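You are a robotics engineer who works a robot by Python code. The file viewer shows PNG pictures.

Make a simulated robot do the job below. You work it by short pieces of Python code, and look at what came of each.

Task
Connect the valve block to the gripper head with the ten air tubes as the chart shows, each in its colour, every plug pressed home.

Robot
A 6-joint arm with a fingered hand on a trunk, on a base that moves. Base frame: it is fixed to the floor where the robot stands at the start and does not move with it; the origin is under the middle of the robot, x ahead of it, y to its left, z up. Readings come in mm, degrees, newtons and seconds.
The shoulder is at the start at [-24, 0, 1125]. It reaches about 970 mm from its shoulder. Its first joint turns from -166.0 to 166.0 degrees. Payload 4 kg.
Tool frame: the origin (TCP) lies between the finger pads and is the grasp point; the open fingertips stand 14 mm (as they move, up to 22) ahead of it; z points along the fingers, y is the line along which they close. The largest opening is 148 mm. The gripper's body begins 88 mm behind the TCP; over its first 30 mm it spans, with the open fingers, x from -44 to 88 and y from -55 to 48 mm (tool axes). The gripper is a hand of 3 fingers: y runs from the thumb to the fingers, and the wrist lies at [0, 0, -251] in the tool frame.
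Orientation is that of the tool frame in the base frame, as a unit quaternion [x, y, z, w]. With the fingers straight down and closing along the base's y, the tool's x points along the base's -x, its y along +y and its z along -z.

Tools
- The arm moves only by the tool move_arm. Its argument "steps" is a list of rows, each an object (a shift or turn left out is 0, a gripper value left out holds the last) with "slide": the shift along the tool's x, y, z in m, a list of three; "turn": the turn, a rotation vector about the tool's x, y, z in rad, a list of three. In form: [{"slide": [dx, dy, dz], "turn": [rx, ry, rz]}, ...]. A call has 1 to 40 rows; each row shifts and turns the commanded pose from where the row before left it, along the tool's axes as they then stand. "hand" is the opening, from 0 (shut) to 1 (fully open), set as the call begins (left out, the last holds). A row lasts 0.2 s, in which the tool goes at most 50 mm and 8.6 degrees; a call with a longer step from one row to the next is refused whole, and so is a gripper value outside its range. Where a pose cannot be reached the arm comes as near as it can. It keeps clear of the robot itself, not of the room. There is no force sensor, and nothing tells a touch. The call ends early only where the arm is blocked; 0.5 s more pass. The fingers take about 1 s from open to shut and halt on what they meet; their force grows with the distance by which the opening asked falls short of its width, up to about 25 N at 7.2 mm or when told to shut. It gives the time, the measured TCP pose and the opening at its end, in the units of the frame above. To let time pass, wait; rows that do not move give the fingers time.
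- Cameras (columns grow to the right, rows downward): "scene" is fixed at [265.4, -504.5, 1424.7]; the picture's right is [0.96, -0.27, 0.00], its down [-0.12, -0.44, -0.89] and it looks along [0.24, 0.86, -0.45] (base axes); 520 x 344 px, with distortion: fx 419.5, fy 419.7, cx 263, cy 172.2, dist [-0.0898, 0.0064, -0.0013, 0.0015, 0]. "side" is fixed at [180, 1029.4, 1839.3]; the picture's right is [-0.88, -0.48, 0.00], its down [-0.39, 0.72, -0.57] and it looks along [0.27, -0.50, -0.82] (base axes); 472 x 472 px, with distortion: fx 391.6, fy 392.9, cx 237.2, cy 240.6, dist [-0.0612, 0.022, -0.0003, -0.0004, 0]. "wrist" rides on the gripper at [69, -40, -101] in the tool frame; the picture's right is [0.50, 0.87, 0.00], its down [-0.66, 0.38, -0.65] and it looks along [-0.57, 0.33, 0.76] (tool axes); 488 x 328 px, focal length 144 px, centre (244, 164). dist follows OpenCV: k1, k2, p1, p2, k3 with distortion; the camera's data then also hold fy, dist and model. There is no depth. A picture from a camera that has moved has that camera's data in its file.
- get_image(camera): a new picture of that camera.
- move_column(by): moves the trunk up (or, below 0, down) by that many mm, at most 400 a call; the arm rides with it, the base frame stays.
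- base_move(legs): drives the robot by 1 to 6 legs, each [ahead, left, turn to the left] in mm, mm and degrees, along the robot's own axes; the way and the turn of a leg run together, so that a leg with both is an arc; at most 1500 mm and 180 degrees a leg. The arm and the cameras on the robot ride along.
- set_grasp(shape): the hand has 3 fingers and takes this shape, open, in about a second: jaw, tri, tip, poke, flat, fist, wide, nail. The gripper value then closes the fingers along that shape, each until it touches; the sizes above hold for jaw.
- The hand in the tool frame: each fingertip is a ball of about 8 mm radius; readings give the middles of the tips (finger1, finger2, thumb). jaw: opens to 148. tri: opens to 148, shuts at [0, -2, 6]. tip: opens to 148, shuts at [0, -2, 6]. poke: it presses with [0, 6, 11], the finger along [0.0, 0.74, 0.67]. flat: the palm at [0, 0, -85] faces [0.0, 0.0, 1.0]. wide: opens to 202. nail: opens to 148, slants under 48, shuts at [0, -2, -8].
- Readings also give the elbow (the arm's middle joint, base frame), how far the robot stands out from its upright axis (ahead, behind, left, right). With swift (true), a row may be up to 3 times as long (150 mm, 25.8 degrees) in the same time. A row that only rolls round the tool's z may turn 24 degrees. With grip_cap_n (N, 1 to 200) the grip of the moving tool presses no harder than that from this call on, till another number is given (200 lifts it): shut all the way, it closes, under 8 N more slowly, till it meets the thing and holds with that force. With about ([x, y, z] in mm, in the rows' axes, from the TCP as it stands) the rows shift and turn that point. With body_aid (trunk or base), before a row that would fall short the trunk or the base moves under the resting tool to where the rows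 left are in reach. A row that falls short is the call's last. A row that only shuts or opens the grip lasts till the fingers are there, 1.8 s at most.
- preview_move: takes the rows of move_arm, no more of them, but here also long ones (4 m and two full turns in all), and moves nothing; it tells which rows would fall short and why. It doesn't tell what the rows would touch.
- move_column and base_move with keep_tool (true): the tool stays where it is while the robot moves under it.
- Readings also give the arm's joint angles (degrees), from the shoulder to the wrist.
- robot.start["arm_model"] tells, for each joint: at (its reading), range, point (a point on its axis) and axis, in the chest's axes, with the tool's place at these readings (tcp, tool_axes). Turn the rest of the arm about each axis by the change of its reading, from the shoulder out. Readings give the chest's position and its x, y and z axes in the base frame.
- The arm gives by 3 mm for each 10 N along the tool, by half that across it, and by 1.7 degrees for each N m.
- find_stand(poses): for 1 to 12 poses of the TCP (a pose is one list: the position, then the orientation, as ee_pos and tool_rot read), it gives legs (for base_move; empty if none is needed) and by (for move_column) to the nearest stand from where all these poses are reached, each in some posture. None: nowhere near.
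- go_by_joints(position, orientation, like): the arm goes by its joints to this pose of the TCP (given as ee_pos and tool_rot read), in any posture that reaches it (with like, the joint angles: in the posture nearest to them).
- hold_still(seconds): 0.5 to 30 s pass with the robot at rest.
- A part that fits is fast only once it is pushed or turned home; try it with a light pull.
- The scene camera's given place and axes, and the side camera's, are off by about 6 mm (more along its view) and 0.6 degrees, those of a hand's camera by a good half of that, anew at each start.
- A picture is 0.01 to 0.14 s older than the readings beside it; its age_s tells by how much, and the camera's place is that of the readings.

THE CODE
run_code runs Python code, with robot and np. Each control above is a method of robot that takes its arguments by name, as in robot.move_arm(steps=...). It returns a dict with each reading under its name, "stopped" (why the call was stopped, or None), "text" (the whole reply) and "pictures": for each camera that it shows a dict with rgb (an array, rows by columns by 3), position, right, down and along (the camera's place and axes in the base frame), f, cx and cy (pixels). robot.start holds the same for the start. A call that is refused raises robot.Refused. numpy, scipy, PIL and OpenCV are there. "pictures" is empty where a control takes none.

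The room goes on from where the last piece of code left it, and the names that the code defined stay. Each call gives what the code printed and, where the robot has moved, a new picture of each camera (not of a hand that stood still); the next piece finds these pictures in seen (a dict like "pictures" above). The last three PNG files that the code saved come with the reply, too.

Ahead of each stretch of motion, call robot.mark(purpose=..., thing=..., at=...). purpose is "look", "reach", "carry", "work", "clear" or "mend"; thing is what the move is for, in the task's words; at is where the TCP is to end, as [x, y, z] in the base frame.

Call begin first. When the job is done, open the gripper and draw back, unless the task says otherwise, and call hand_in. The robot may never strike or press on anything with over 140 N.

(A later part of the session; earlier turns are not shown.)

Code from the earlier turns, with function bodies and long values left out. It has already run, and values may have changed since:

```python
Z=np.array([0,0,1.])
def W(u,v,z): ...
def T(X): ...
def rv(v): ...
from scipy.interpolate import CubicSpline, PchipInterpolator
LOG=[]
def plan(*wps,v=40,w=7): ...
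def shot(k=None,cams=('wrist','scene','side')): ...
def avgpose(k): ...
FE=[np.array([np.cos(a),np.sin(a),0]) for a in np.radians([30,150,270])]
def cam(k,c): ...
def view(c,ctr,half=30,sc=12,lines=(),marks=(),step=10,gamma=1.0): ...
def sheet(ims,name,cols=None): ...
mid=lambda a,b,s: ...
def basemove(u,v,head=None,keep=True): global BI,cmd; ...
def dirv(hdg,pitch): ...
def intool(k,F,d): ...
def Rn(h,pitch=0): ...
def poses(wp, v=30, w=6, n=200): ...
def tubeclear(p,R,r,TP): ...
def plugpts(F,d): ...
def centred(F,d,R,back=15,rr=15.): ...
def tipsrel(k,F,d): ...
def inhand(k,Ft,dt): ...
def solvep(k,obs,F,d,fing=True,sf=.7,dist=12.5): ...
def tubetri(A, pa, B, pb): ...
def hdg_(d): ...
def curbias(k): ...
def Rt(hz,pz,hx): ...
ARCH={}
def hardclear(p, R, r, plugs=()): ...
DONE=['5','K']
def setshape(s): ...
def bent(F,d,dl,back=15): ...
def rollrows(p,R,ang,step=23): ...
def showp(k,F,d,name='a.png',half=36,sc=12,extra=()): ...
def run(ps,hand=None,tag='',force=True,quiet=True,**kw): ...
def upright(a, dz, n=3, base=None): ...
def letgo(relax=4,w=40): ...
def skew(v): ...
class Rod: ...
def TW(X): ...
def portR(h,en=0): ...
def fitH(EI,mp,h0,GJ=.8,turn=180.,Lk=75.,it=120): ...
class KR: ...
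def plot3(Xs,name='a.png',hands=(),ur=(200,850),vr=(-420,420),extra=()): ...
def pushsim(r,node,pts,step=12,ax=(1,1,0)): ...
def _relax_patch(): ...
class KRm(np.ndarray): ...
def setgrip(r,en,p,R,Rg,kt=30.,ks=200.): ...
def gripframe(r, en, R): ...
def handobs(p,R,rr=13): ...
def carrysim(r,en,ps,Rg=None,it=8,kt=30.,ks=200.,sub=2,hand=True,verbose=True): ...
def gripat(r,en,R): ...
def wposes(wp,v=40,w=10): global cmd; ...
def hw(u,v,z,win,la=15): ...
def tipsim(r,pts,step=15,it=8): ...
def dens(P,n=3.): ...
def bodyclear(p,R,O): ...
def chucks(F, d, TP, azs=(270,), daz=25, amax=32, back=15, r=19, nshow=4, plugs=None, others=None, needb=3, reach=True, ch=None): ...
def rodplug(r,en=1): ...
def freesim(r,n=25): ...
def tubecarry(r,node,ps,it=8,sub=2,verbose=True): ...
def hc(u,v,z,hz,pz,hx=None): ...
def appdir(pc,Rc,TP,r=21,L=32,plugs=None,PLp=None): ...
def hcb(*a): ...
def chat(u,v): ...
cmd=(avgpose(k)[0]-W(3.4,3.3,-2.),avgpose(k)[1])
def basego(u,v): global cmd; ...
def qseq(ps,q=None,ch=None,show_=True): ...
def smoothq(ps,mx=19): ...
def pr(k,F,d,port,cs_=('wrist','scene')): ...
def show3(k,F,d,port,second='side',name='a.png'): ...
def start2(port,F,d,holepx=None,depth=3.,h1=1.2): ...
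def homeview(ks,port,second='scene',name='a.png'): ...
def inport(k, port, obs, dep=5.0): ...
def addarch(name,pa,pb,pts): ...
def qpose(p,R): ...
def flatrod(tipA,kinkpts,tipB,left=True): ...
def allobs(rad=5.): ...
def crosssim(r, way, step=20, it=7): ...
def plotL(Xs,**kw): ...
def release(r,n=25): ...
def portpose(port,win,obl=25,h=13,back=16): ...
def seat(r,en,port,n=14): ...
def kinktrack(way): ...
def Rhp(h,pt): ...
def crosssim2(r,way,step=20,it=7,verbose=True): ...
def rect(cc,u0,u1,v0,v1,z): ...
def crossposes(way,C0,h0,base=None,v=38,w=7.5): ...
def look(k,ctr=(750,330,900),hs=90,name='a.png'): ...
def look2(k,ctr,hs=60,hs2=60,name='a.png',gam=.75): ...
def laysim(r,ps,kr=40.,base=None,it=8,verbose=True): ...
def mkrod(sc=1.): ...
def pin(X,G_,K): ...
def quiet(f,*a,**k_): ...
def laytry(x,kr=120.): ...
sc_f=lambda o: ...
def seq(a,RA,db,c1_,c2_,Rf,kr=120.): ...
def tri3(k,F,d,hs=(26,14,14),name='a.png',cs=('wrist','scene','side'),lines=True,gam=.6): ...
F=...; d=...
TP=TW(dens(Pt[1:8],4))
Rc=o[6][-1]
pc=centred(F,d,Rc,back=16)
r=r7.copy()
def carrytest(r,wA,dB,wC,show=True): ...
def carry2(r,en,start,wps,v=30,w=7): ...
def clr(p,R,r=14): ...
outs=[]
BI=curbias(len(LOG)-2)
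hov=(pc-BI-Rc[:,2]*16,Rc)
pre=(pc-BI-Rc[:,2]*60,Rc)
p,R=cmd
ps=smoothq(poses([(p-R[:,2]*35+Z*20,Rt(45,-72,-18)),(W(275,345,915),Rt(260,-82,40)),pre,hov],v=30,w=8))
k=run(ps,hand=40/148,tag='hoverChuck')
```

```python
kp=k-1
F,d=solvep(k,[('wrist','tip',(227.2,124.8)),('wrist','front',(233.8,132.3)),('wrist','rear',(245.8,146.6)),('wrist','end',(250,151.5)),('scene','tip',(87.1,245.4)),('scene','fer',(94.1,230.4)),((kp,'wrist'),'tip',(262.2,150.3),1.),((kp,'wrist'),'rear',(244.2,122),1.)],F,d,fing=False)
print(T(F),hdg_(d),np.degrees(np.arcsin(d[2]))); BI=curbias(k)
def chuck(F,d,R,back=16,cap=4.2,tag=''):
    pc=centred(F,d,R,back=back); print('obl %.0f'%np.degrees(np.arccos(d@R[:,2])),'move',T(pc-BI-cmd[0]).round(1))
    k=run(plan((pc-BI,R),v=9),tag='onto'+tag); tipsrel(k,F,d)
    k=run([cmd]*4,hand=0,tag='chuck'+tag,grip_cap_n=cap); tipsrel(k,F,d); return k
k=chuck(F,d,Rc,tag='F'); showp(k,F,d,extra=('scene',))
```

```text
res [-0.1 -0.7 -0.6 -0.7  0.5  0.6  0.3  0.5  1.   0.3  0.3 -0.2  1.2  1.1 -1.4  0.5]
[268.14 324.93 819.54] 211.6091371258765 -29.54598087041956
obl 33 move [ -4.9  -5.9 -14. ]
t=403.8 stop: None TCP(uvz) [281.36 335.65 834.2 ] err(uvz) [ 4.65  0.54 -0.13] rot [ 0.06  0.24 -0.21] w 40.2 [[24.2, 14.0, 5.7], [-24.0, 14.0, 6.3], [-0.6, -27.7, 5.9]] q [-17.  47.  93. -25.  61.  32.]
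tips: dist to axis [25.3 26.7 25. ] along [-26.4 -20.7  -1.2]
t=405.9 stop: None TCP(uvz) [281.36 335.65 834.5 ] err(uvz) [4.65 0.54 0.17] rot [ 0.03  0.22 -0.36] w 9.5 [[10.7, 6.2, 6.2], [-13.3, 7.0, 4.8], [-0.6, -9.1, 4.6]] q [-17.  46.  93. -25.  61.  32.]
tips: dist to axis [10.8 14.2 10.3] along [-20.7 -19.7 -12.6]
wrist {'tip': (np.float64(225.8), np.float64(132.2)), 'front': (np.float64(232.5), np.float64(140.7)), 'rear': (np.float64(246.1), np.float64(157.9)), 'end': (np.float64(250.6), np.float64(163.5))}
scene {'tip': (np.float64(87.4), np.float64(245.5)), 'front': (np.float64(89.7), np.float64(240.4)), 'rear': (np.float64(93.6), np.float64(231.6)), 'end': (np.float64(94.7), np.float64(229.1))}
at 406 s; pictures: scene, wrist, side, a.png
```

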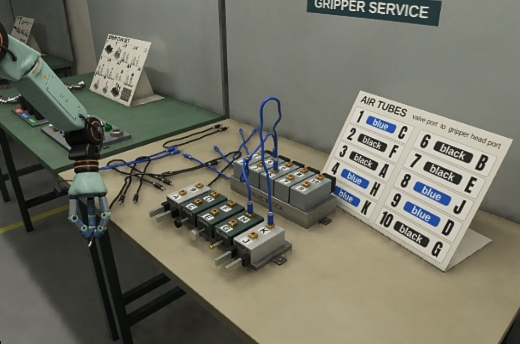

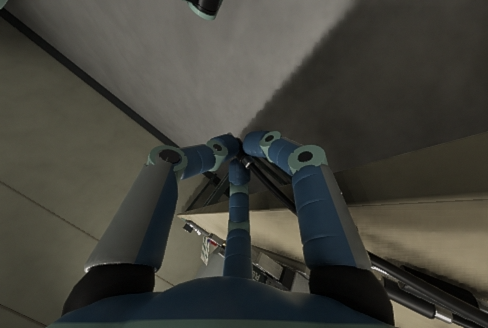

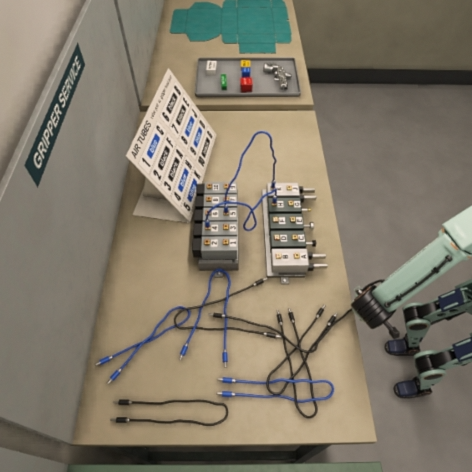

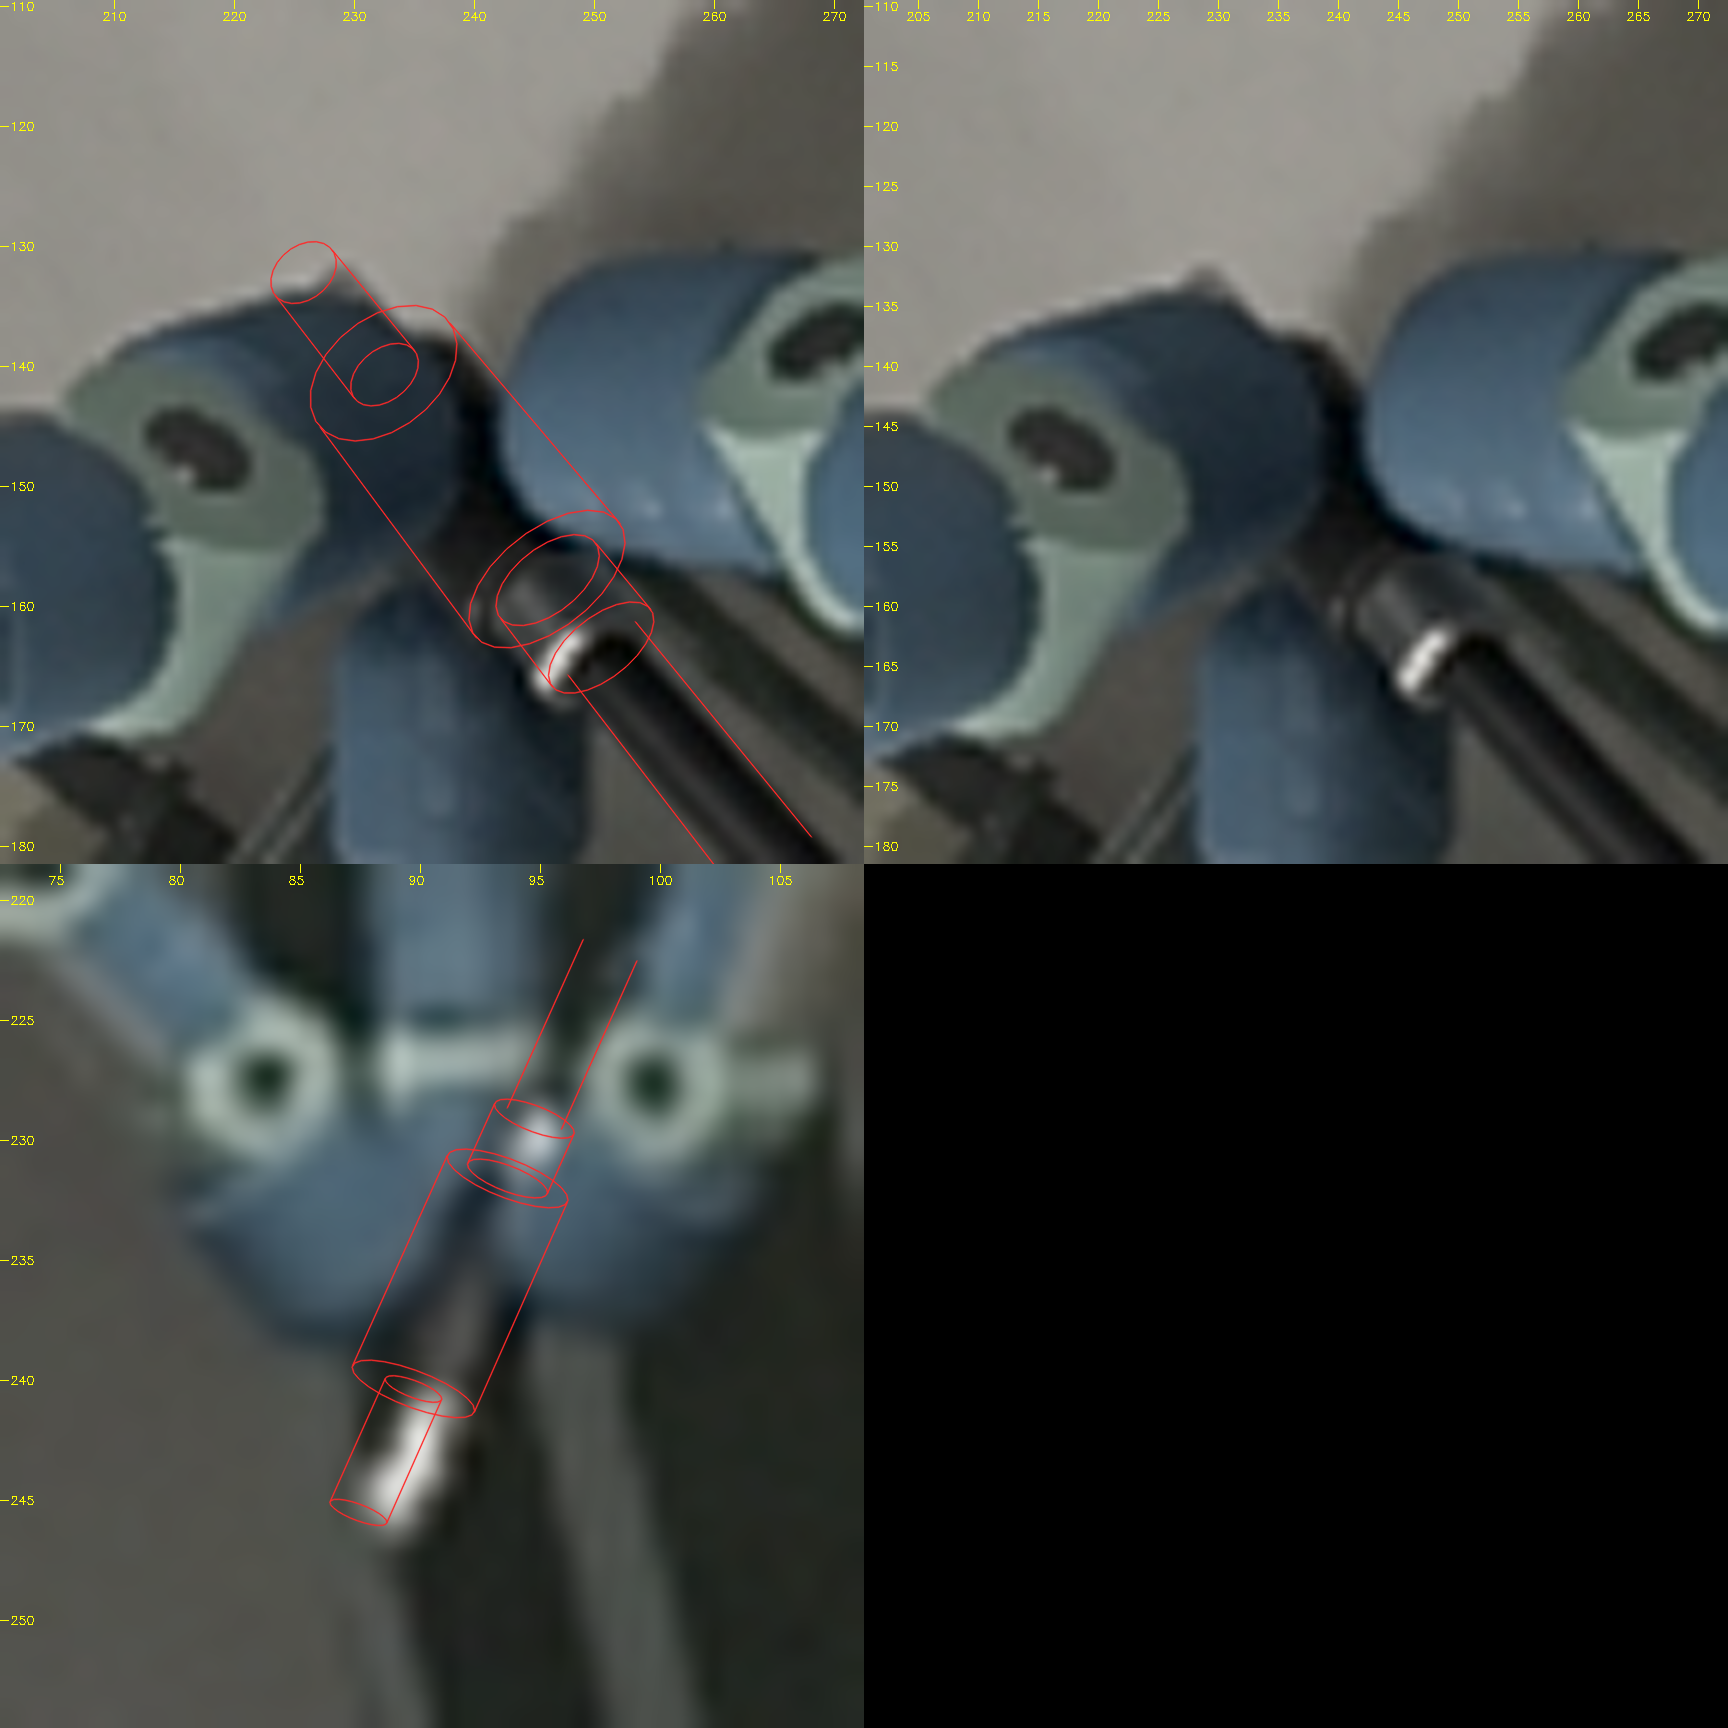

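```python
win=70
ps=poses([hcb(280,335,890,218,-54,108),hcb(355,280,962,235,-56,136),hcb(455,190,985,262,-66,155)],v=30,w=7); qseq(ps)
print([int(hardclear(p+BI,R,14,DONE)) for p,R in ps])
(pF,RF),FtF,dtF=portpose('F',win,obl=30)
robot.mark(purpose='carry',thing='plug of the black tube to port F',at=[float(x) for x in pF])
k=run(ps,tag='carryF1'); F,d=inhand(k,*intool(k-1,F,d)); showp(k,F,d,extra=('scene',))
```

```text
j3 [93, 90, 87, 86, 85, 83, 80, 77, 75, 73, 72, 70, 69, 69]
j4 [-23, -19, -16, -16, -18, -20, -23, -24, -26, -27, -27, -27, -26, -26]
j5 [63, 68, 74, 77, 79, 80, 81, 81, 80, 78, 75, 72, 70, 69]
j6 [27, 18, 10, 3, -3, -11, -18, -25, -31, -38, -44, -49, -52, -54]
[13, 20, 35, 52, 63, 75, 86, 83, 74, 69, 66, 65, 65, 65]
t=409.3 stop: None TCP(uvz) [455.8  192.46 988.4 ] err(uvz) [ 4.6   0.5  -3.19] rot [-0.25  0.19  0.12] w 10.2 [[11.4, 7.7, 5.9], [-12.7, 8.7, 5.8], [-0.6, -9.1, 4.6]] q [ -1.  42.  67. -26.  70. -54.]
in tool F [-1.7  -7.21 20.69] d [-0.11 -0.54  0.84] a' 57 az -101
wrist {'tip': (np.float64(225.8), np.float64(132.2)), 'front': (np.float64(232.5), np.float64(140.7)), 'rear': (np.float64(246.1), np.float64(157.9)), 'end': (np.float64(250.6), np.float64(163.5))}
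scene {'tip': (np.float64(182.2), np.float64(185.2)), 'front': (np.float64(179.9), np.float64(180.3)), 'rear': (np.float64(175.9), np.float64(171.9)), 'end': (np.float64(174.8), np.float64(169.6))}
at 409 s; pictures: scene, wrist, side, a.png
```

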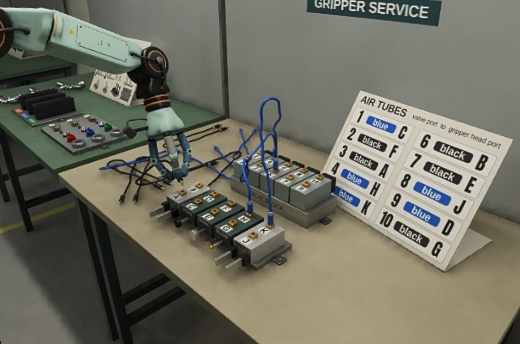

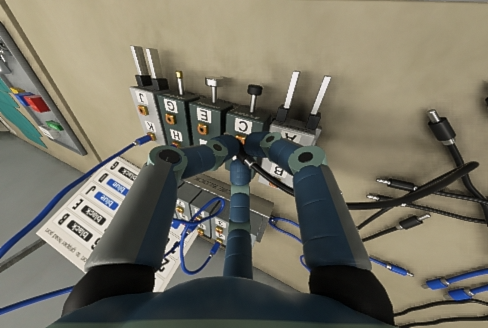

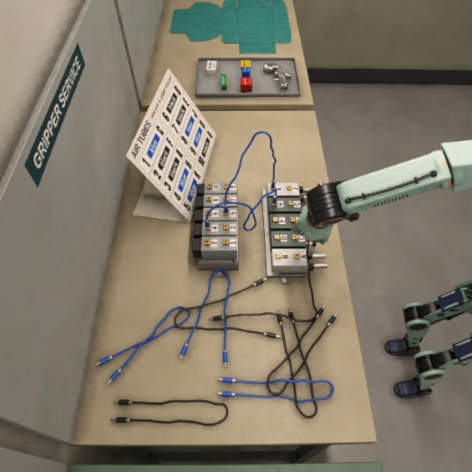

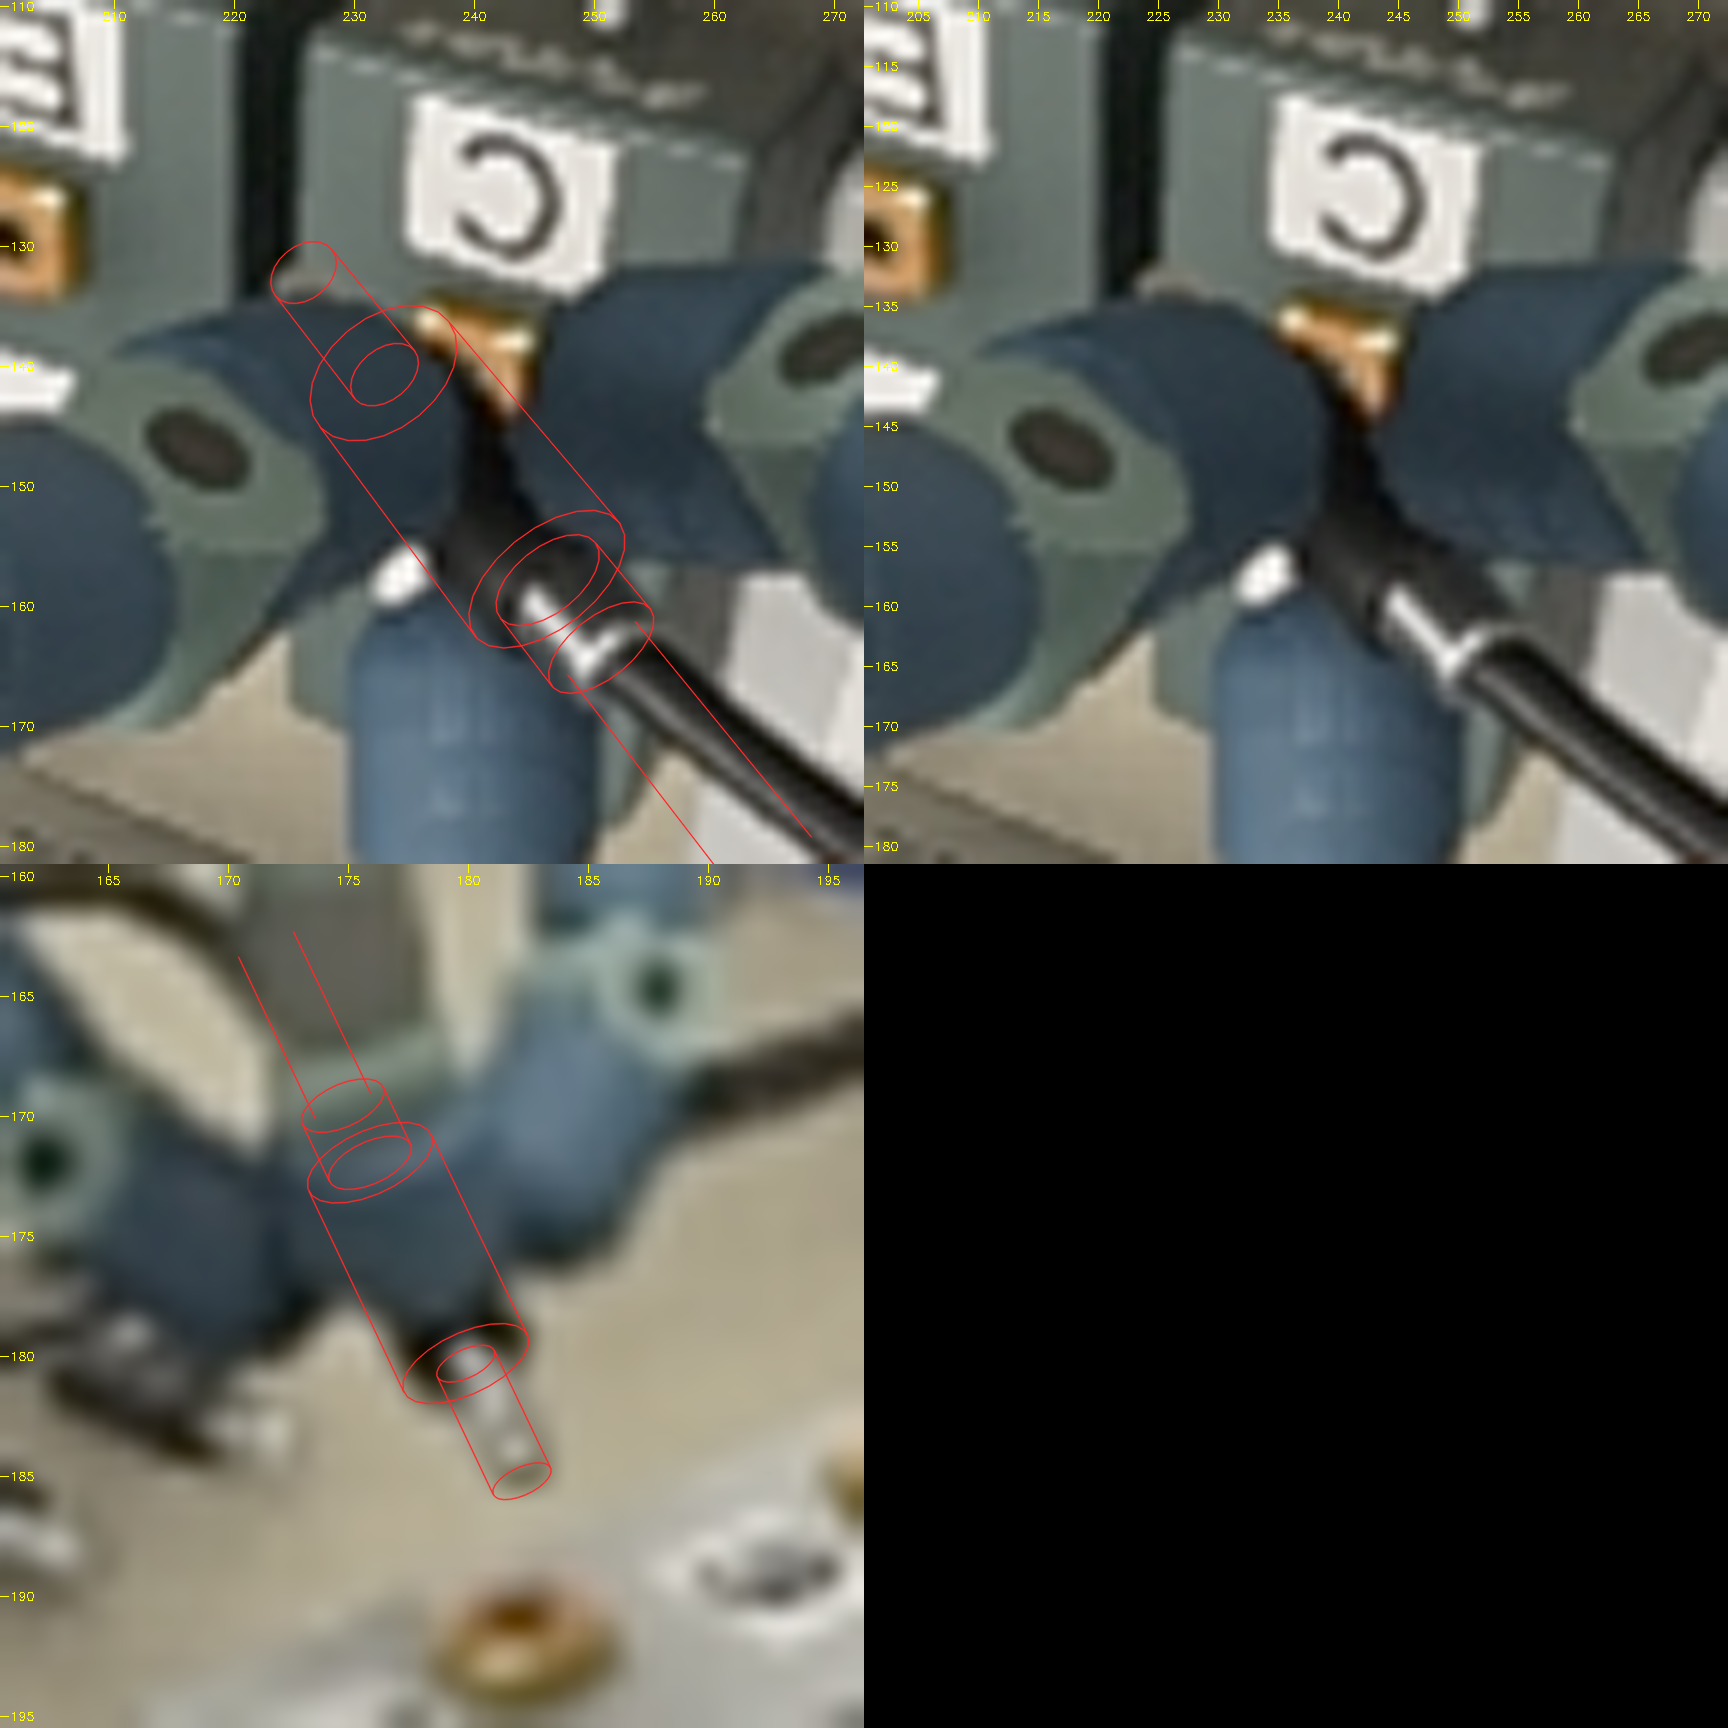

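```python
Ft,dt=intool(k,F,d); b0=curbias(k)
k=basemove(165,225,29.2,True); shot(k); p,R=avgpose(k); print(T(p-cmd[0]),T(b0))
cmd=(p-b0,R); LOG[k]['cmd']=(cmd[0].copy(),cmd[1].copy())
F,d=inhand(k,Ft,dt); showp(k,F,d,extra=('scene',))
```

```text
in tool F [-1.7  -7.21 20.69] d [-0.11 -0.54  0.84] a' 57 az -101
t=419.9 stop: None TCP(uvz) [455.05 197.47 990.8 ] err(uvz) [ 3.85  5.5  -0.79] rot [-0.2   0.06  0.27] w 0.0 [[5.7, 4.5, 6.0], [-7.1, 4.0, 5.8], [-0.2, -5.7, 7.2]] q [-13.   4. 135. -34.  48. -26.]
base [165.93 226.82] 29.3 [361.0, 278.0, 364.0, 260.0] [-11.6, 253.7, 1129.8]
[ 3.76  5.11 -1.8 ] [ 4.93  0.4  -2.77]
wrist {'tip': (np.float64(225.8), np.float64(132.2)), 'front': (np.float64(232.5), np.float64(140.7)), 'rear': (np.float64(246.1), np.float64(157.9)), 'end': (np.float64(250.6), np.float64(163.5))}
scene {'tip': (np.float64(180.6), np.float64(184.3)), 'front': (np.float64(178.3), np.float64(179.4)), 'rear': (np.float64(174.3), np.float64(171.1)), 'end': (np.float64(173.2), np.float64(168.7))}
at 420 s; pictures: scene, wrist, side, a.png
```

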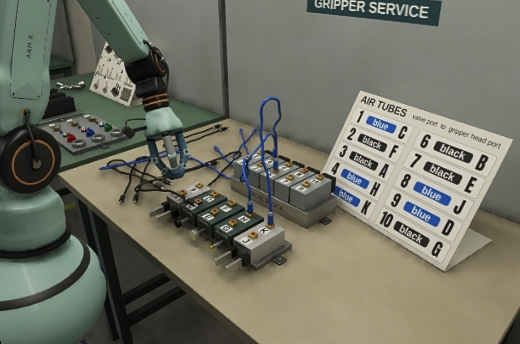

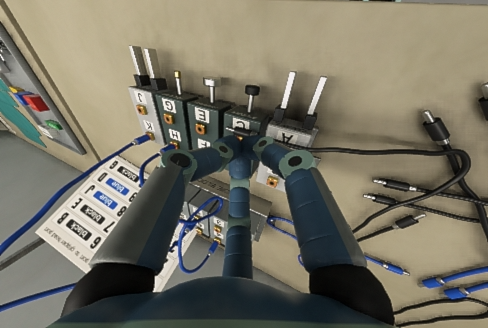

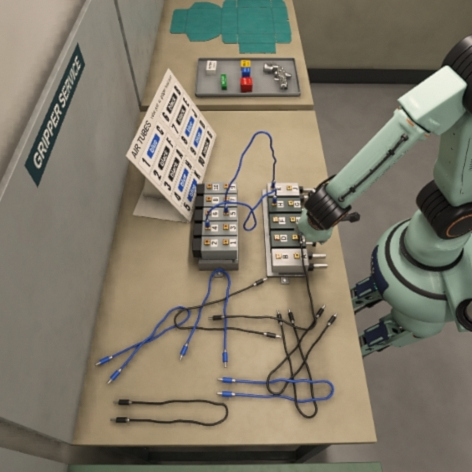

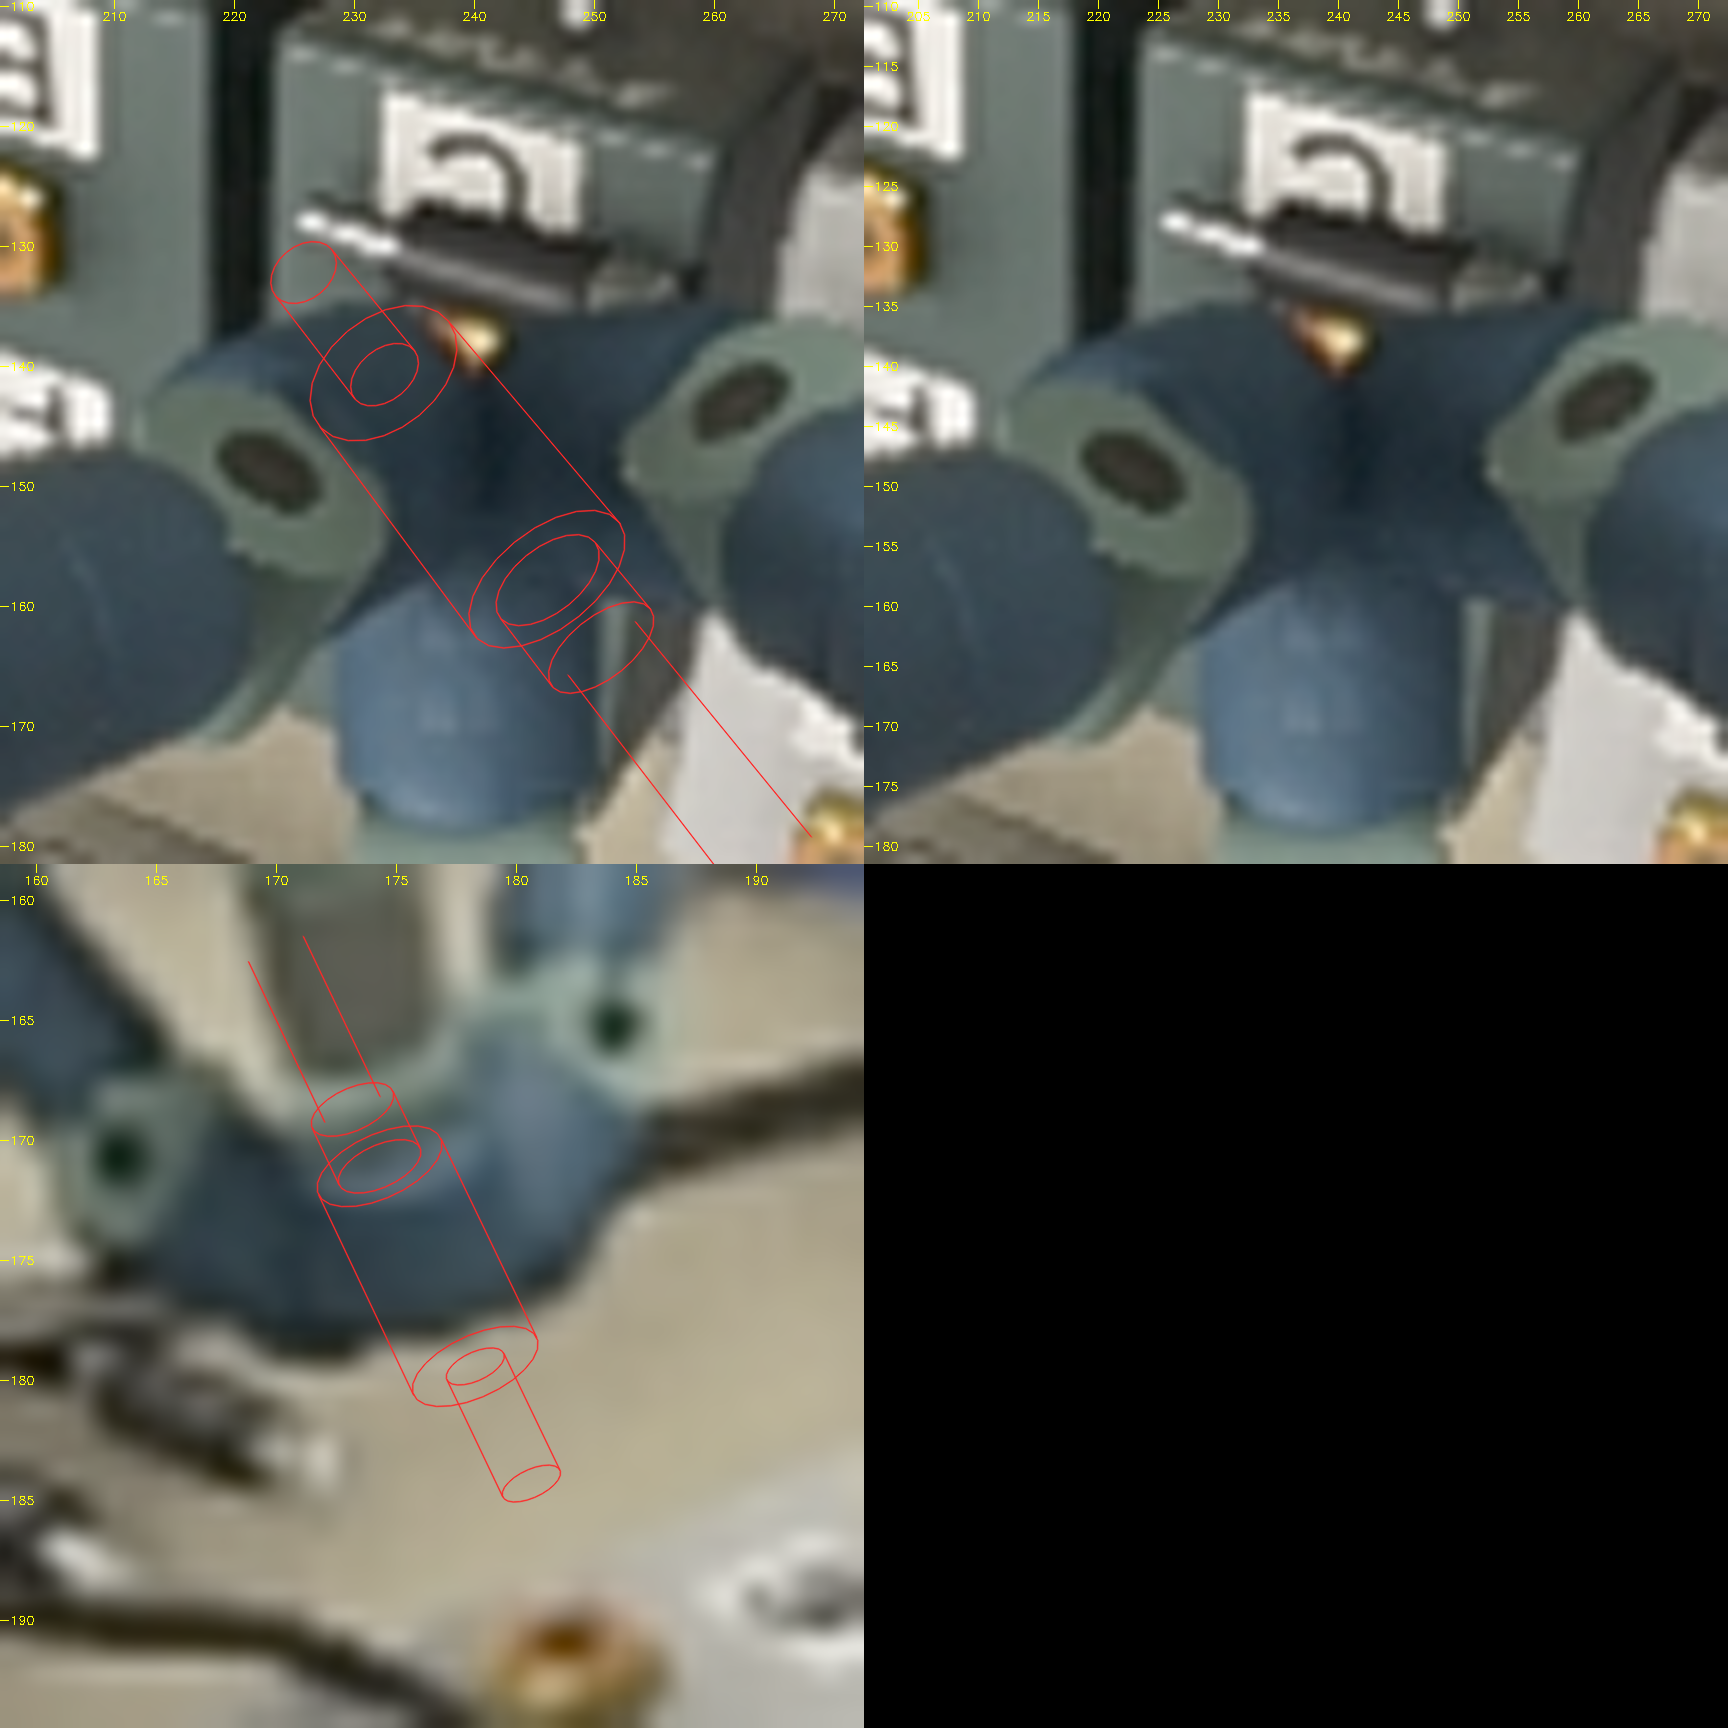

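```python
k=shot()
cw=cam(k,'wrist'); s_=cam(k,'side'); sc_=cam(k,'scene')
sheet([view(cw,(262,140),48,10,gamma=.6),view(sc_,(178,192),32,15,gamma=.6,step=5),view(s_,(302,245),24,20,gamma=.7,step=5),view(s_,(290,300),80,6,gamma=.7)],'a.png',2)
```

```text
at 420 s; pictures: a.png
```

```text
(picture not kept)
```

```python
sd=[(300.7,242),(301.7,255),(303.5,267),(307,285),(310,302),(313.5,315),(314,322),(311,327),(305,329),(292,325),(275,318),(250,316.5),(223,316)]
sp=[(186,198),(178,194.5),(170,191),(160,190),(150,190),(140,190)]
P1=tubetri(sc_,sp,s_,sd[:7])
F,d=solvep(k,[('wrist','tip',(225.5,127.8)),('wrist','front',(233.5,130)),('wrist','rear',(250.5,133.3)),('scene','fer',(186,198)),('scene','tip',(197.3,205.3)),('side','fer',(300.7,242))],W(470,150,912),dirv(268,0),fing=False); print(T(F),hdg_(d),np.degrees(np.arcsin(d[2])))
sheet([view(sc_,(150,185),40,12,gamma=.6),view(cw,(420,165),68,7,gamma=.6)],'a.png',2)
```

```text
(186, 198) [470. 185. 916.] 0.1
(178, 194.5) [471. 220. 911.] 0.0
(170, 191) [469. 255. 908.] 0.1
(160, 190) [464. 295. 896.] 0.0
(150, 190) [458. 339. 881.] 0.1
(140, 190) [450. 381. 868.] 0.1
res [ 0.1 -0.7  1.2 -0.7 -0.8  0.8  0.1  0.4  0.9 -1.   1.   0.2]
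[470.91 155.27 914.94] 274.2915297155416 -3.7983765783215913
at 420 s; pictures: a.png
```

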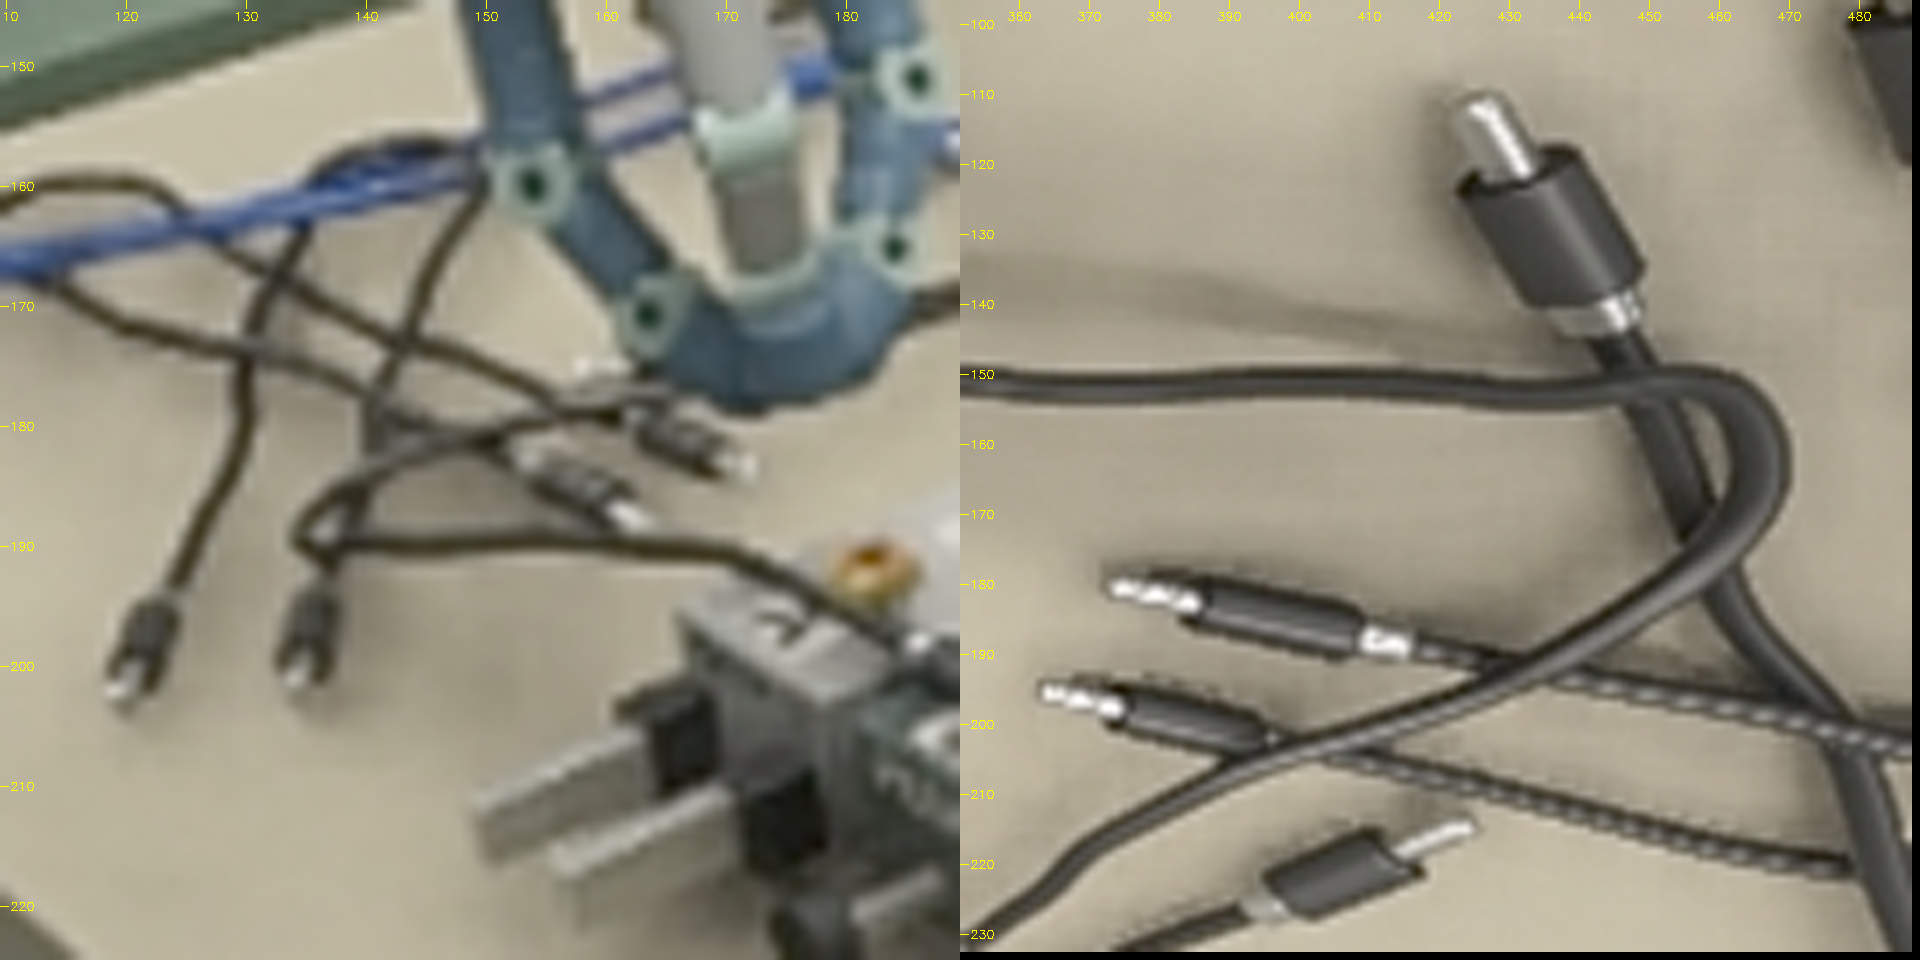

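```python
Pt=np.array([T(F+14*d),T(F-31*d),[471,220,911],[469,255,908],[464,295,896],[458,339,881],[450,381,868],[449,402,862],[460,418,860],[480,424,860],[515,412,862],[560,392,862],[625,384,856],[694,382,860],[738,383,860]])
r=mkrod(.97); print(r.setcurve(Pt,np.array([1,0,0]))); r.ends={}
for _ in range(6): r.relax(8)
print(r.X()[[0,1,7,14,-1]].round()); r10=r
def midsim(r,G0,way,step=18,it=7):
    # way: (u,v,z,yaw) of a crosswise grip on the tube at G0
    r=r.copy(); X0=r.X(); i=int(np.argmin(np.linalg.norm((X0[:-1]+X0[1:])/2-G0,axis=1))); rel=X0[i:i+2]-G0
    P=np.array([list(G0)+[0]]+[list(w) for w in way],float); t=np.r_[0,np.cumsum(np.linalg.norm(np.diff(P,axis=0),axis=1))]; Q=PchipInterpolator(t,P)(np.linspace(0,t[-1],int(t[-1]/step)+2)); Xs=[]
    for q in list(Q)+[Q[-1]]*2:
        tg=q[:3]+rel@rv(Z*np.radians(q[3])).T
        def pin(X,G_,K):
            kk=np.array([.3,.3,.08]); G_[i:i+2]+=kk*(X[i:i+2]-tg); K[i:i+2]+=np.diag(kk)
        r.relax(it,extra=pin); Xs.append(r.X())
    print('plug tip',[tuple(X[0].round().astype(int).tolist()) for X in Xs[::2]]); return r,Xs
G0=np.array([464,297,895.5]); outs=[]
for way in ([(462,305,950,-5),(420,345,950,-35),(368,385,900,-62),(366,388,880,-63)],[(462,305,950,-5),(420,345,950,-40),(360,395,900,-72),(358,398,880,-73)]):
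    rM,XM=midsim(r10,G0,way); rS=release(rM); outs.append(plotL([XM[0],XM[len(XM)//2],XM[-1],rS.X()],name=None)[250:,100:560])
sheet(outs,'a.png',2)
```

```text
575.784678116206
[[467. 141. 910.]
 [469. 187. 911.]
 [471. 298. 895.]
 [458. 418. 857.]
 [739. 384. 854.]]
plug tip [(467, 141, 910), (468, 148, 910), (455, 161, 910), (383, 201, 891), (326, 240, 883), (281, 279, 858), (259, 304, 825), (259, 309, 804)]
  released: plug mid [291. 310. 794.] hdg 224 pitch -42 kink [438. 495. 864.] other [688. 366. 854.] step 0.00
plug tip [(467, 141, 910), (468, 148, 910), (456, 160, 910), (384, 199, 890), (324, 243, 885), (277, 287, 866), (246, 323, 839), (240, 337, 803), (240, 336, 803)]
  released: plug mid [292. 338. 762.] hdg 223 pitch -58 kink [425. 491. 904.] other [669. 365. 853.] step 0.06
at 420 s; pictures: a.png
```

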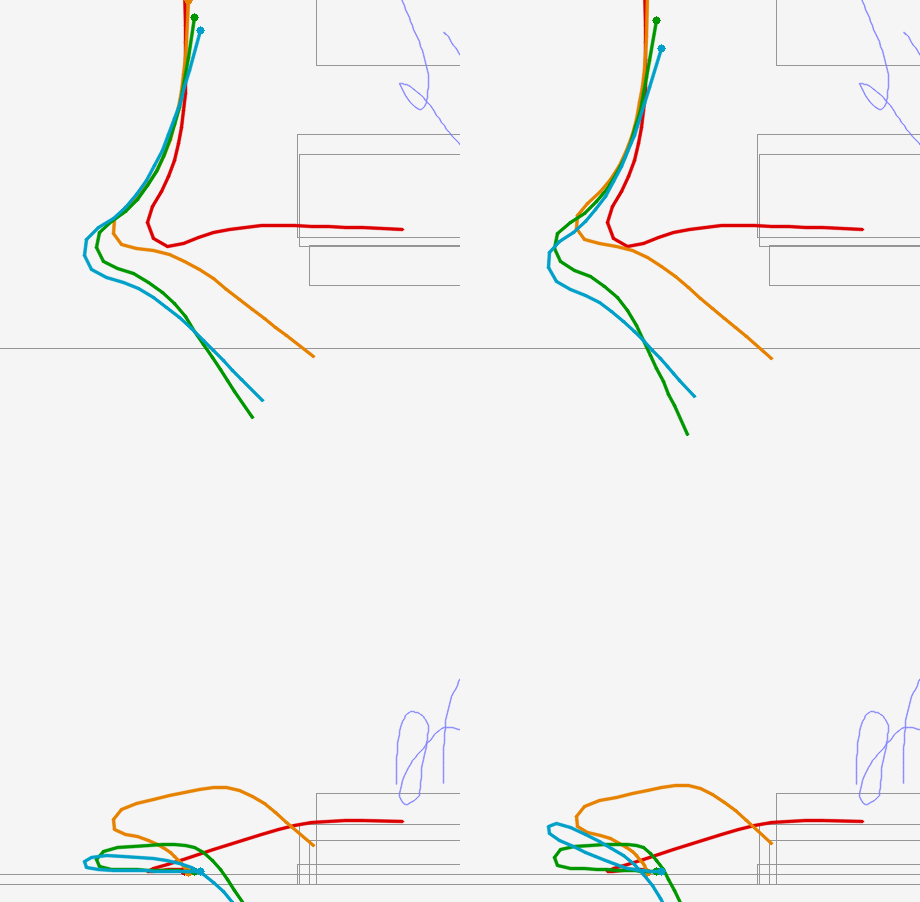

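```python
G0=W(464,297,895.5)
robot.mark(purpose='mend',thing='black tube for 2-F, slipped onto the gripper head',at=[float(x) for x in G0])
k=basego(26,290); BI=curbias(k); print(T(BI))
Rg=Rn(156); gp=(G0+Z*3.5-BI-(Rg@FE[1])*1.9*0,Rg)
ps=poses([(gp[0]+Z*62+W(-25,-6,0),mid(cmd[1],Rg,.8)),(gp[0]+Z*22,Rg)],v=32,w=7); qseq(ps)
print([int(hardclear(p+BI,R,24,DONE)) for p,R in ps+[gp]])
k=run(ps,hand=30/148,tag='hoverTube')
cw=cam(k,'wrist'); sc_=cam(k,'scene'); TPl=TW(dens(Pt[1:8],4))
sheet([view(cw,cw.proj(G0),40,12,[cw.proj(TPl)],gamma=.6,marks=[cw.proj(G0)]),view(sc_,sc_.proj(G0),24,20,[sc_.proj(TPl)],gamma=.6)],'a.png',2)
```

```text
t=421.6 stop: None TCP(uvz) [314.51 257.42 988.7 ] err(uvz) [-135.51   60.74   -3.87] rot [ 0.14  0.02 -0.25] w 0.0 [[5.7, 4.5, 6.0], [-7.1, 4.0, 5.8], [-0.2, -5.7, 7.2]] q [-13.   4. 135. -34.  48. -26.]
base [ 29.64 291.48] 29.4 [361.0, 278.0, 364.0, 260.0] [-163.3, 239.1, 1129.6]
[ 4.93  0.4  -2.77]
j3 [134, 130, 125, 121, 118, 115, 114, 114]
j4 [-31, -26, -21, -15, -9, -4, -1, 0]
j5 [47, 46, 44, 43, 41, 39, 37, 36]
j6 [-29, -36, -42, -49, -56, -61, -64, -65]
[112, 92, 74, 61, 50, 27, 15, 12, -1]
t=423.6 stop: None TCP(uvz) [462.91 296.26 920.6 ] err(uvz) [ 3.84 -0.33 -3.17] rot [0.31 0.1  0.2 ] w 29.9 [[19.5, 12.6, 6.5], [-20.0, 11.4, 5.6], [-0.1, -22.6, 6.4]] q [ -1.  23. 113.   0.  37. -65.]
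at 424 s; pictures: scene, wrist, side, a.png
```

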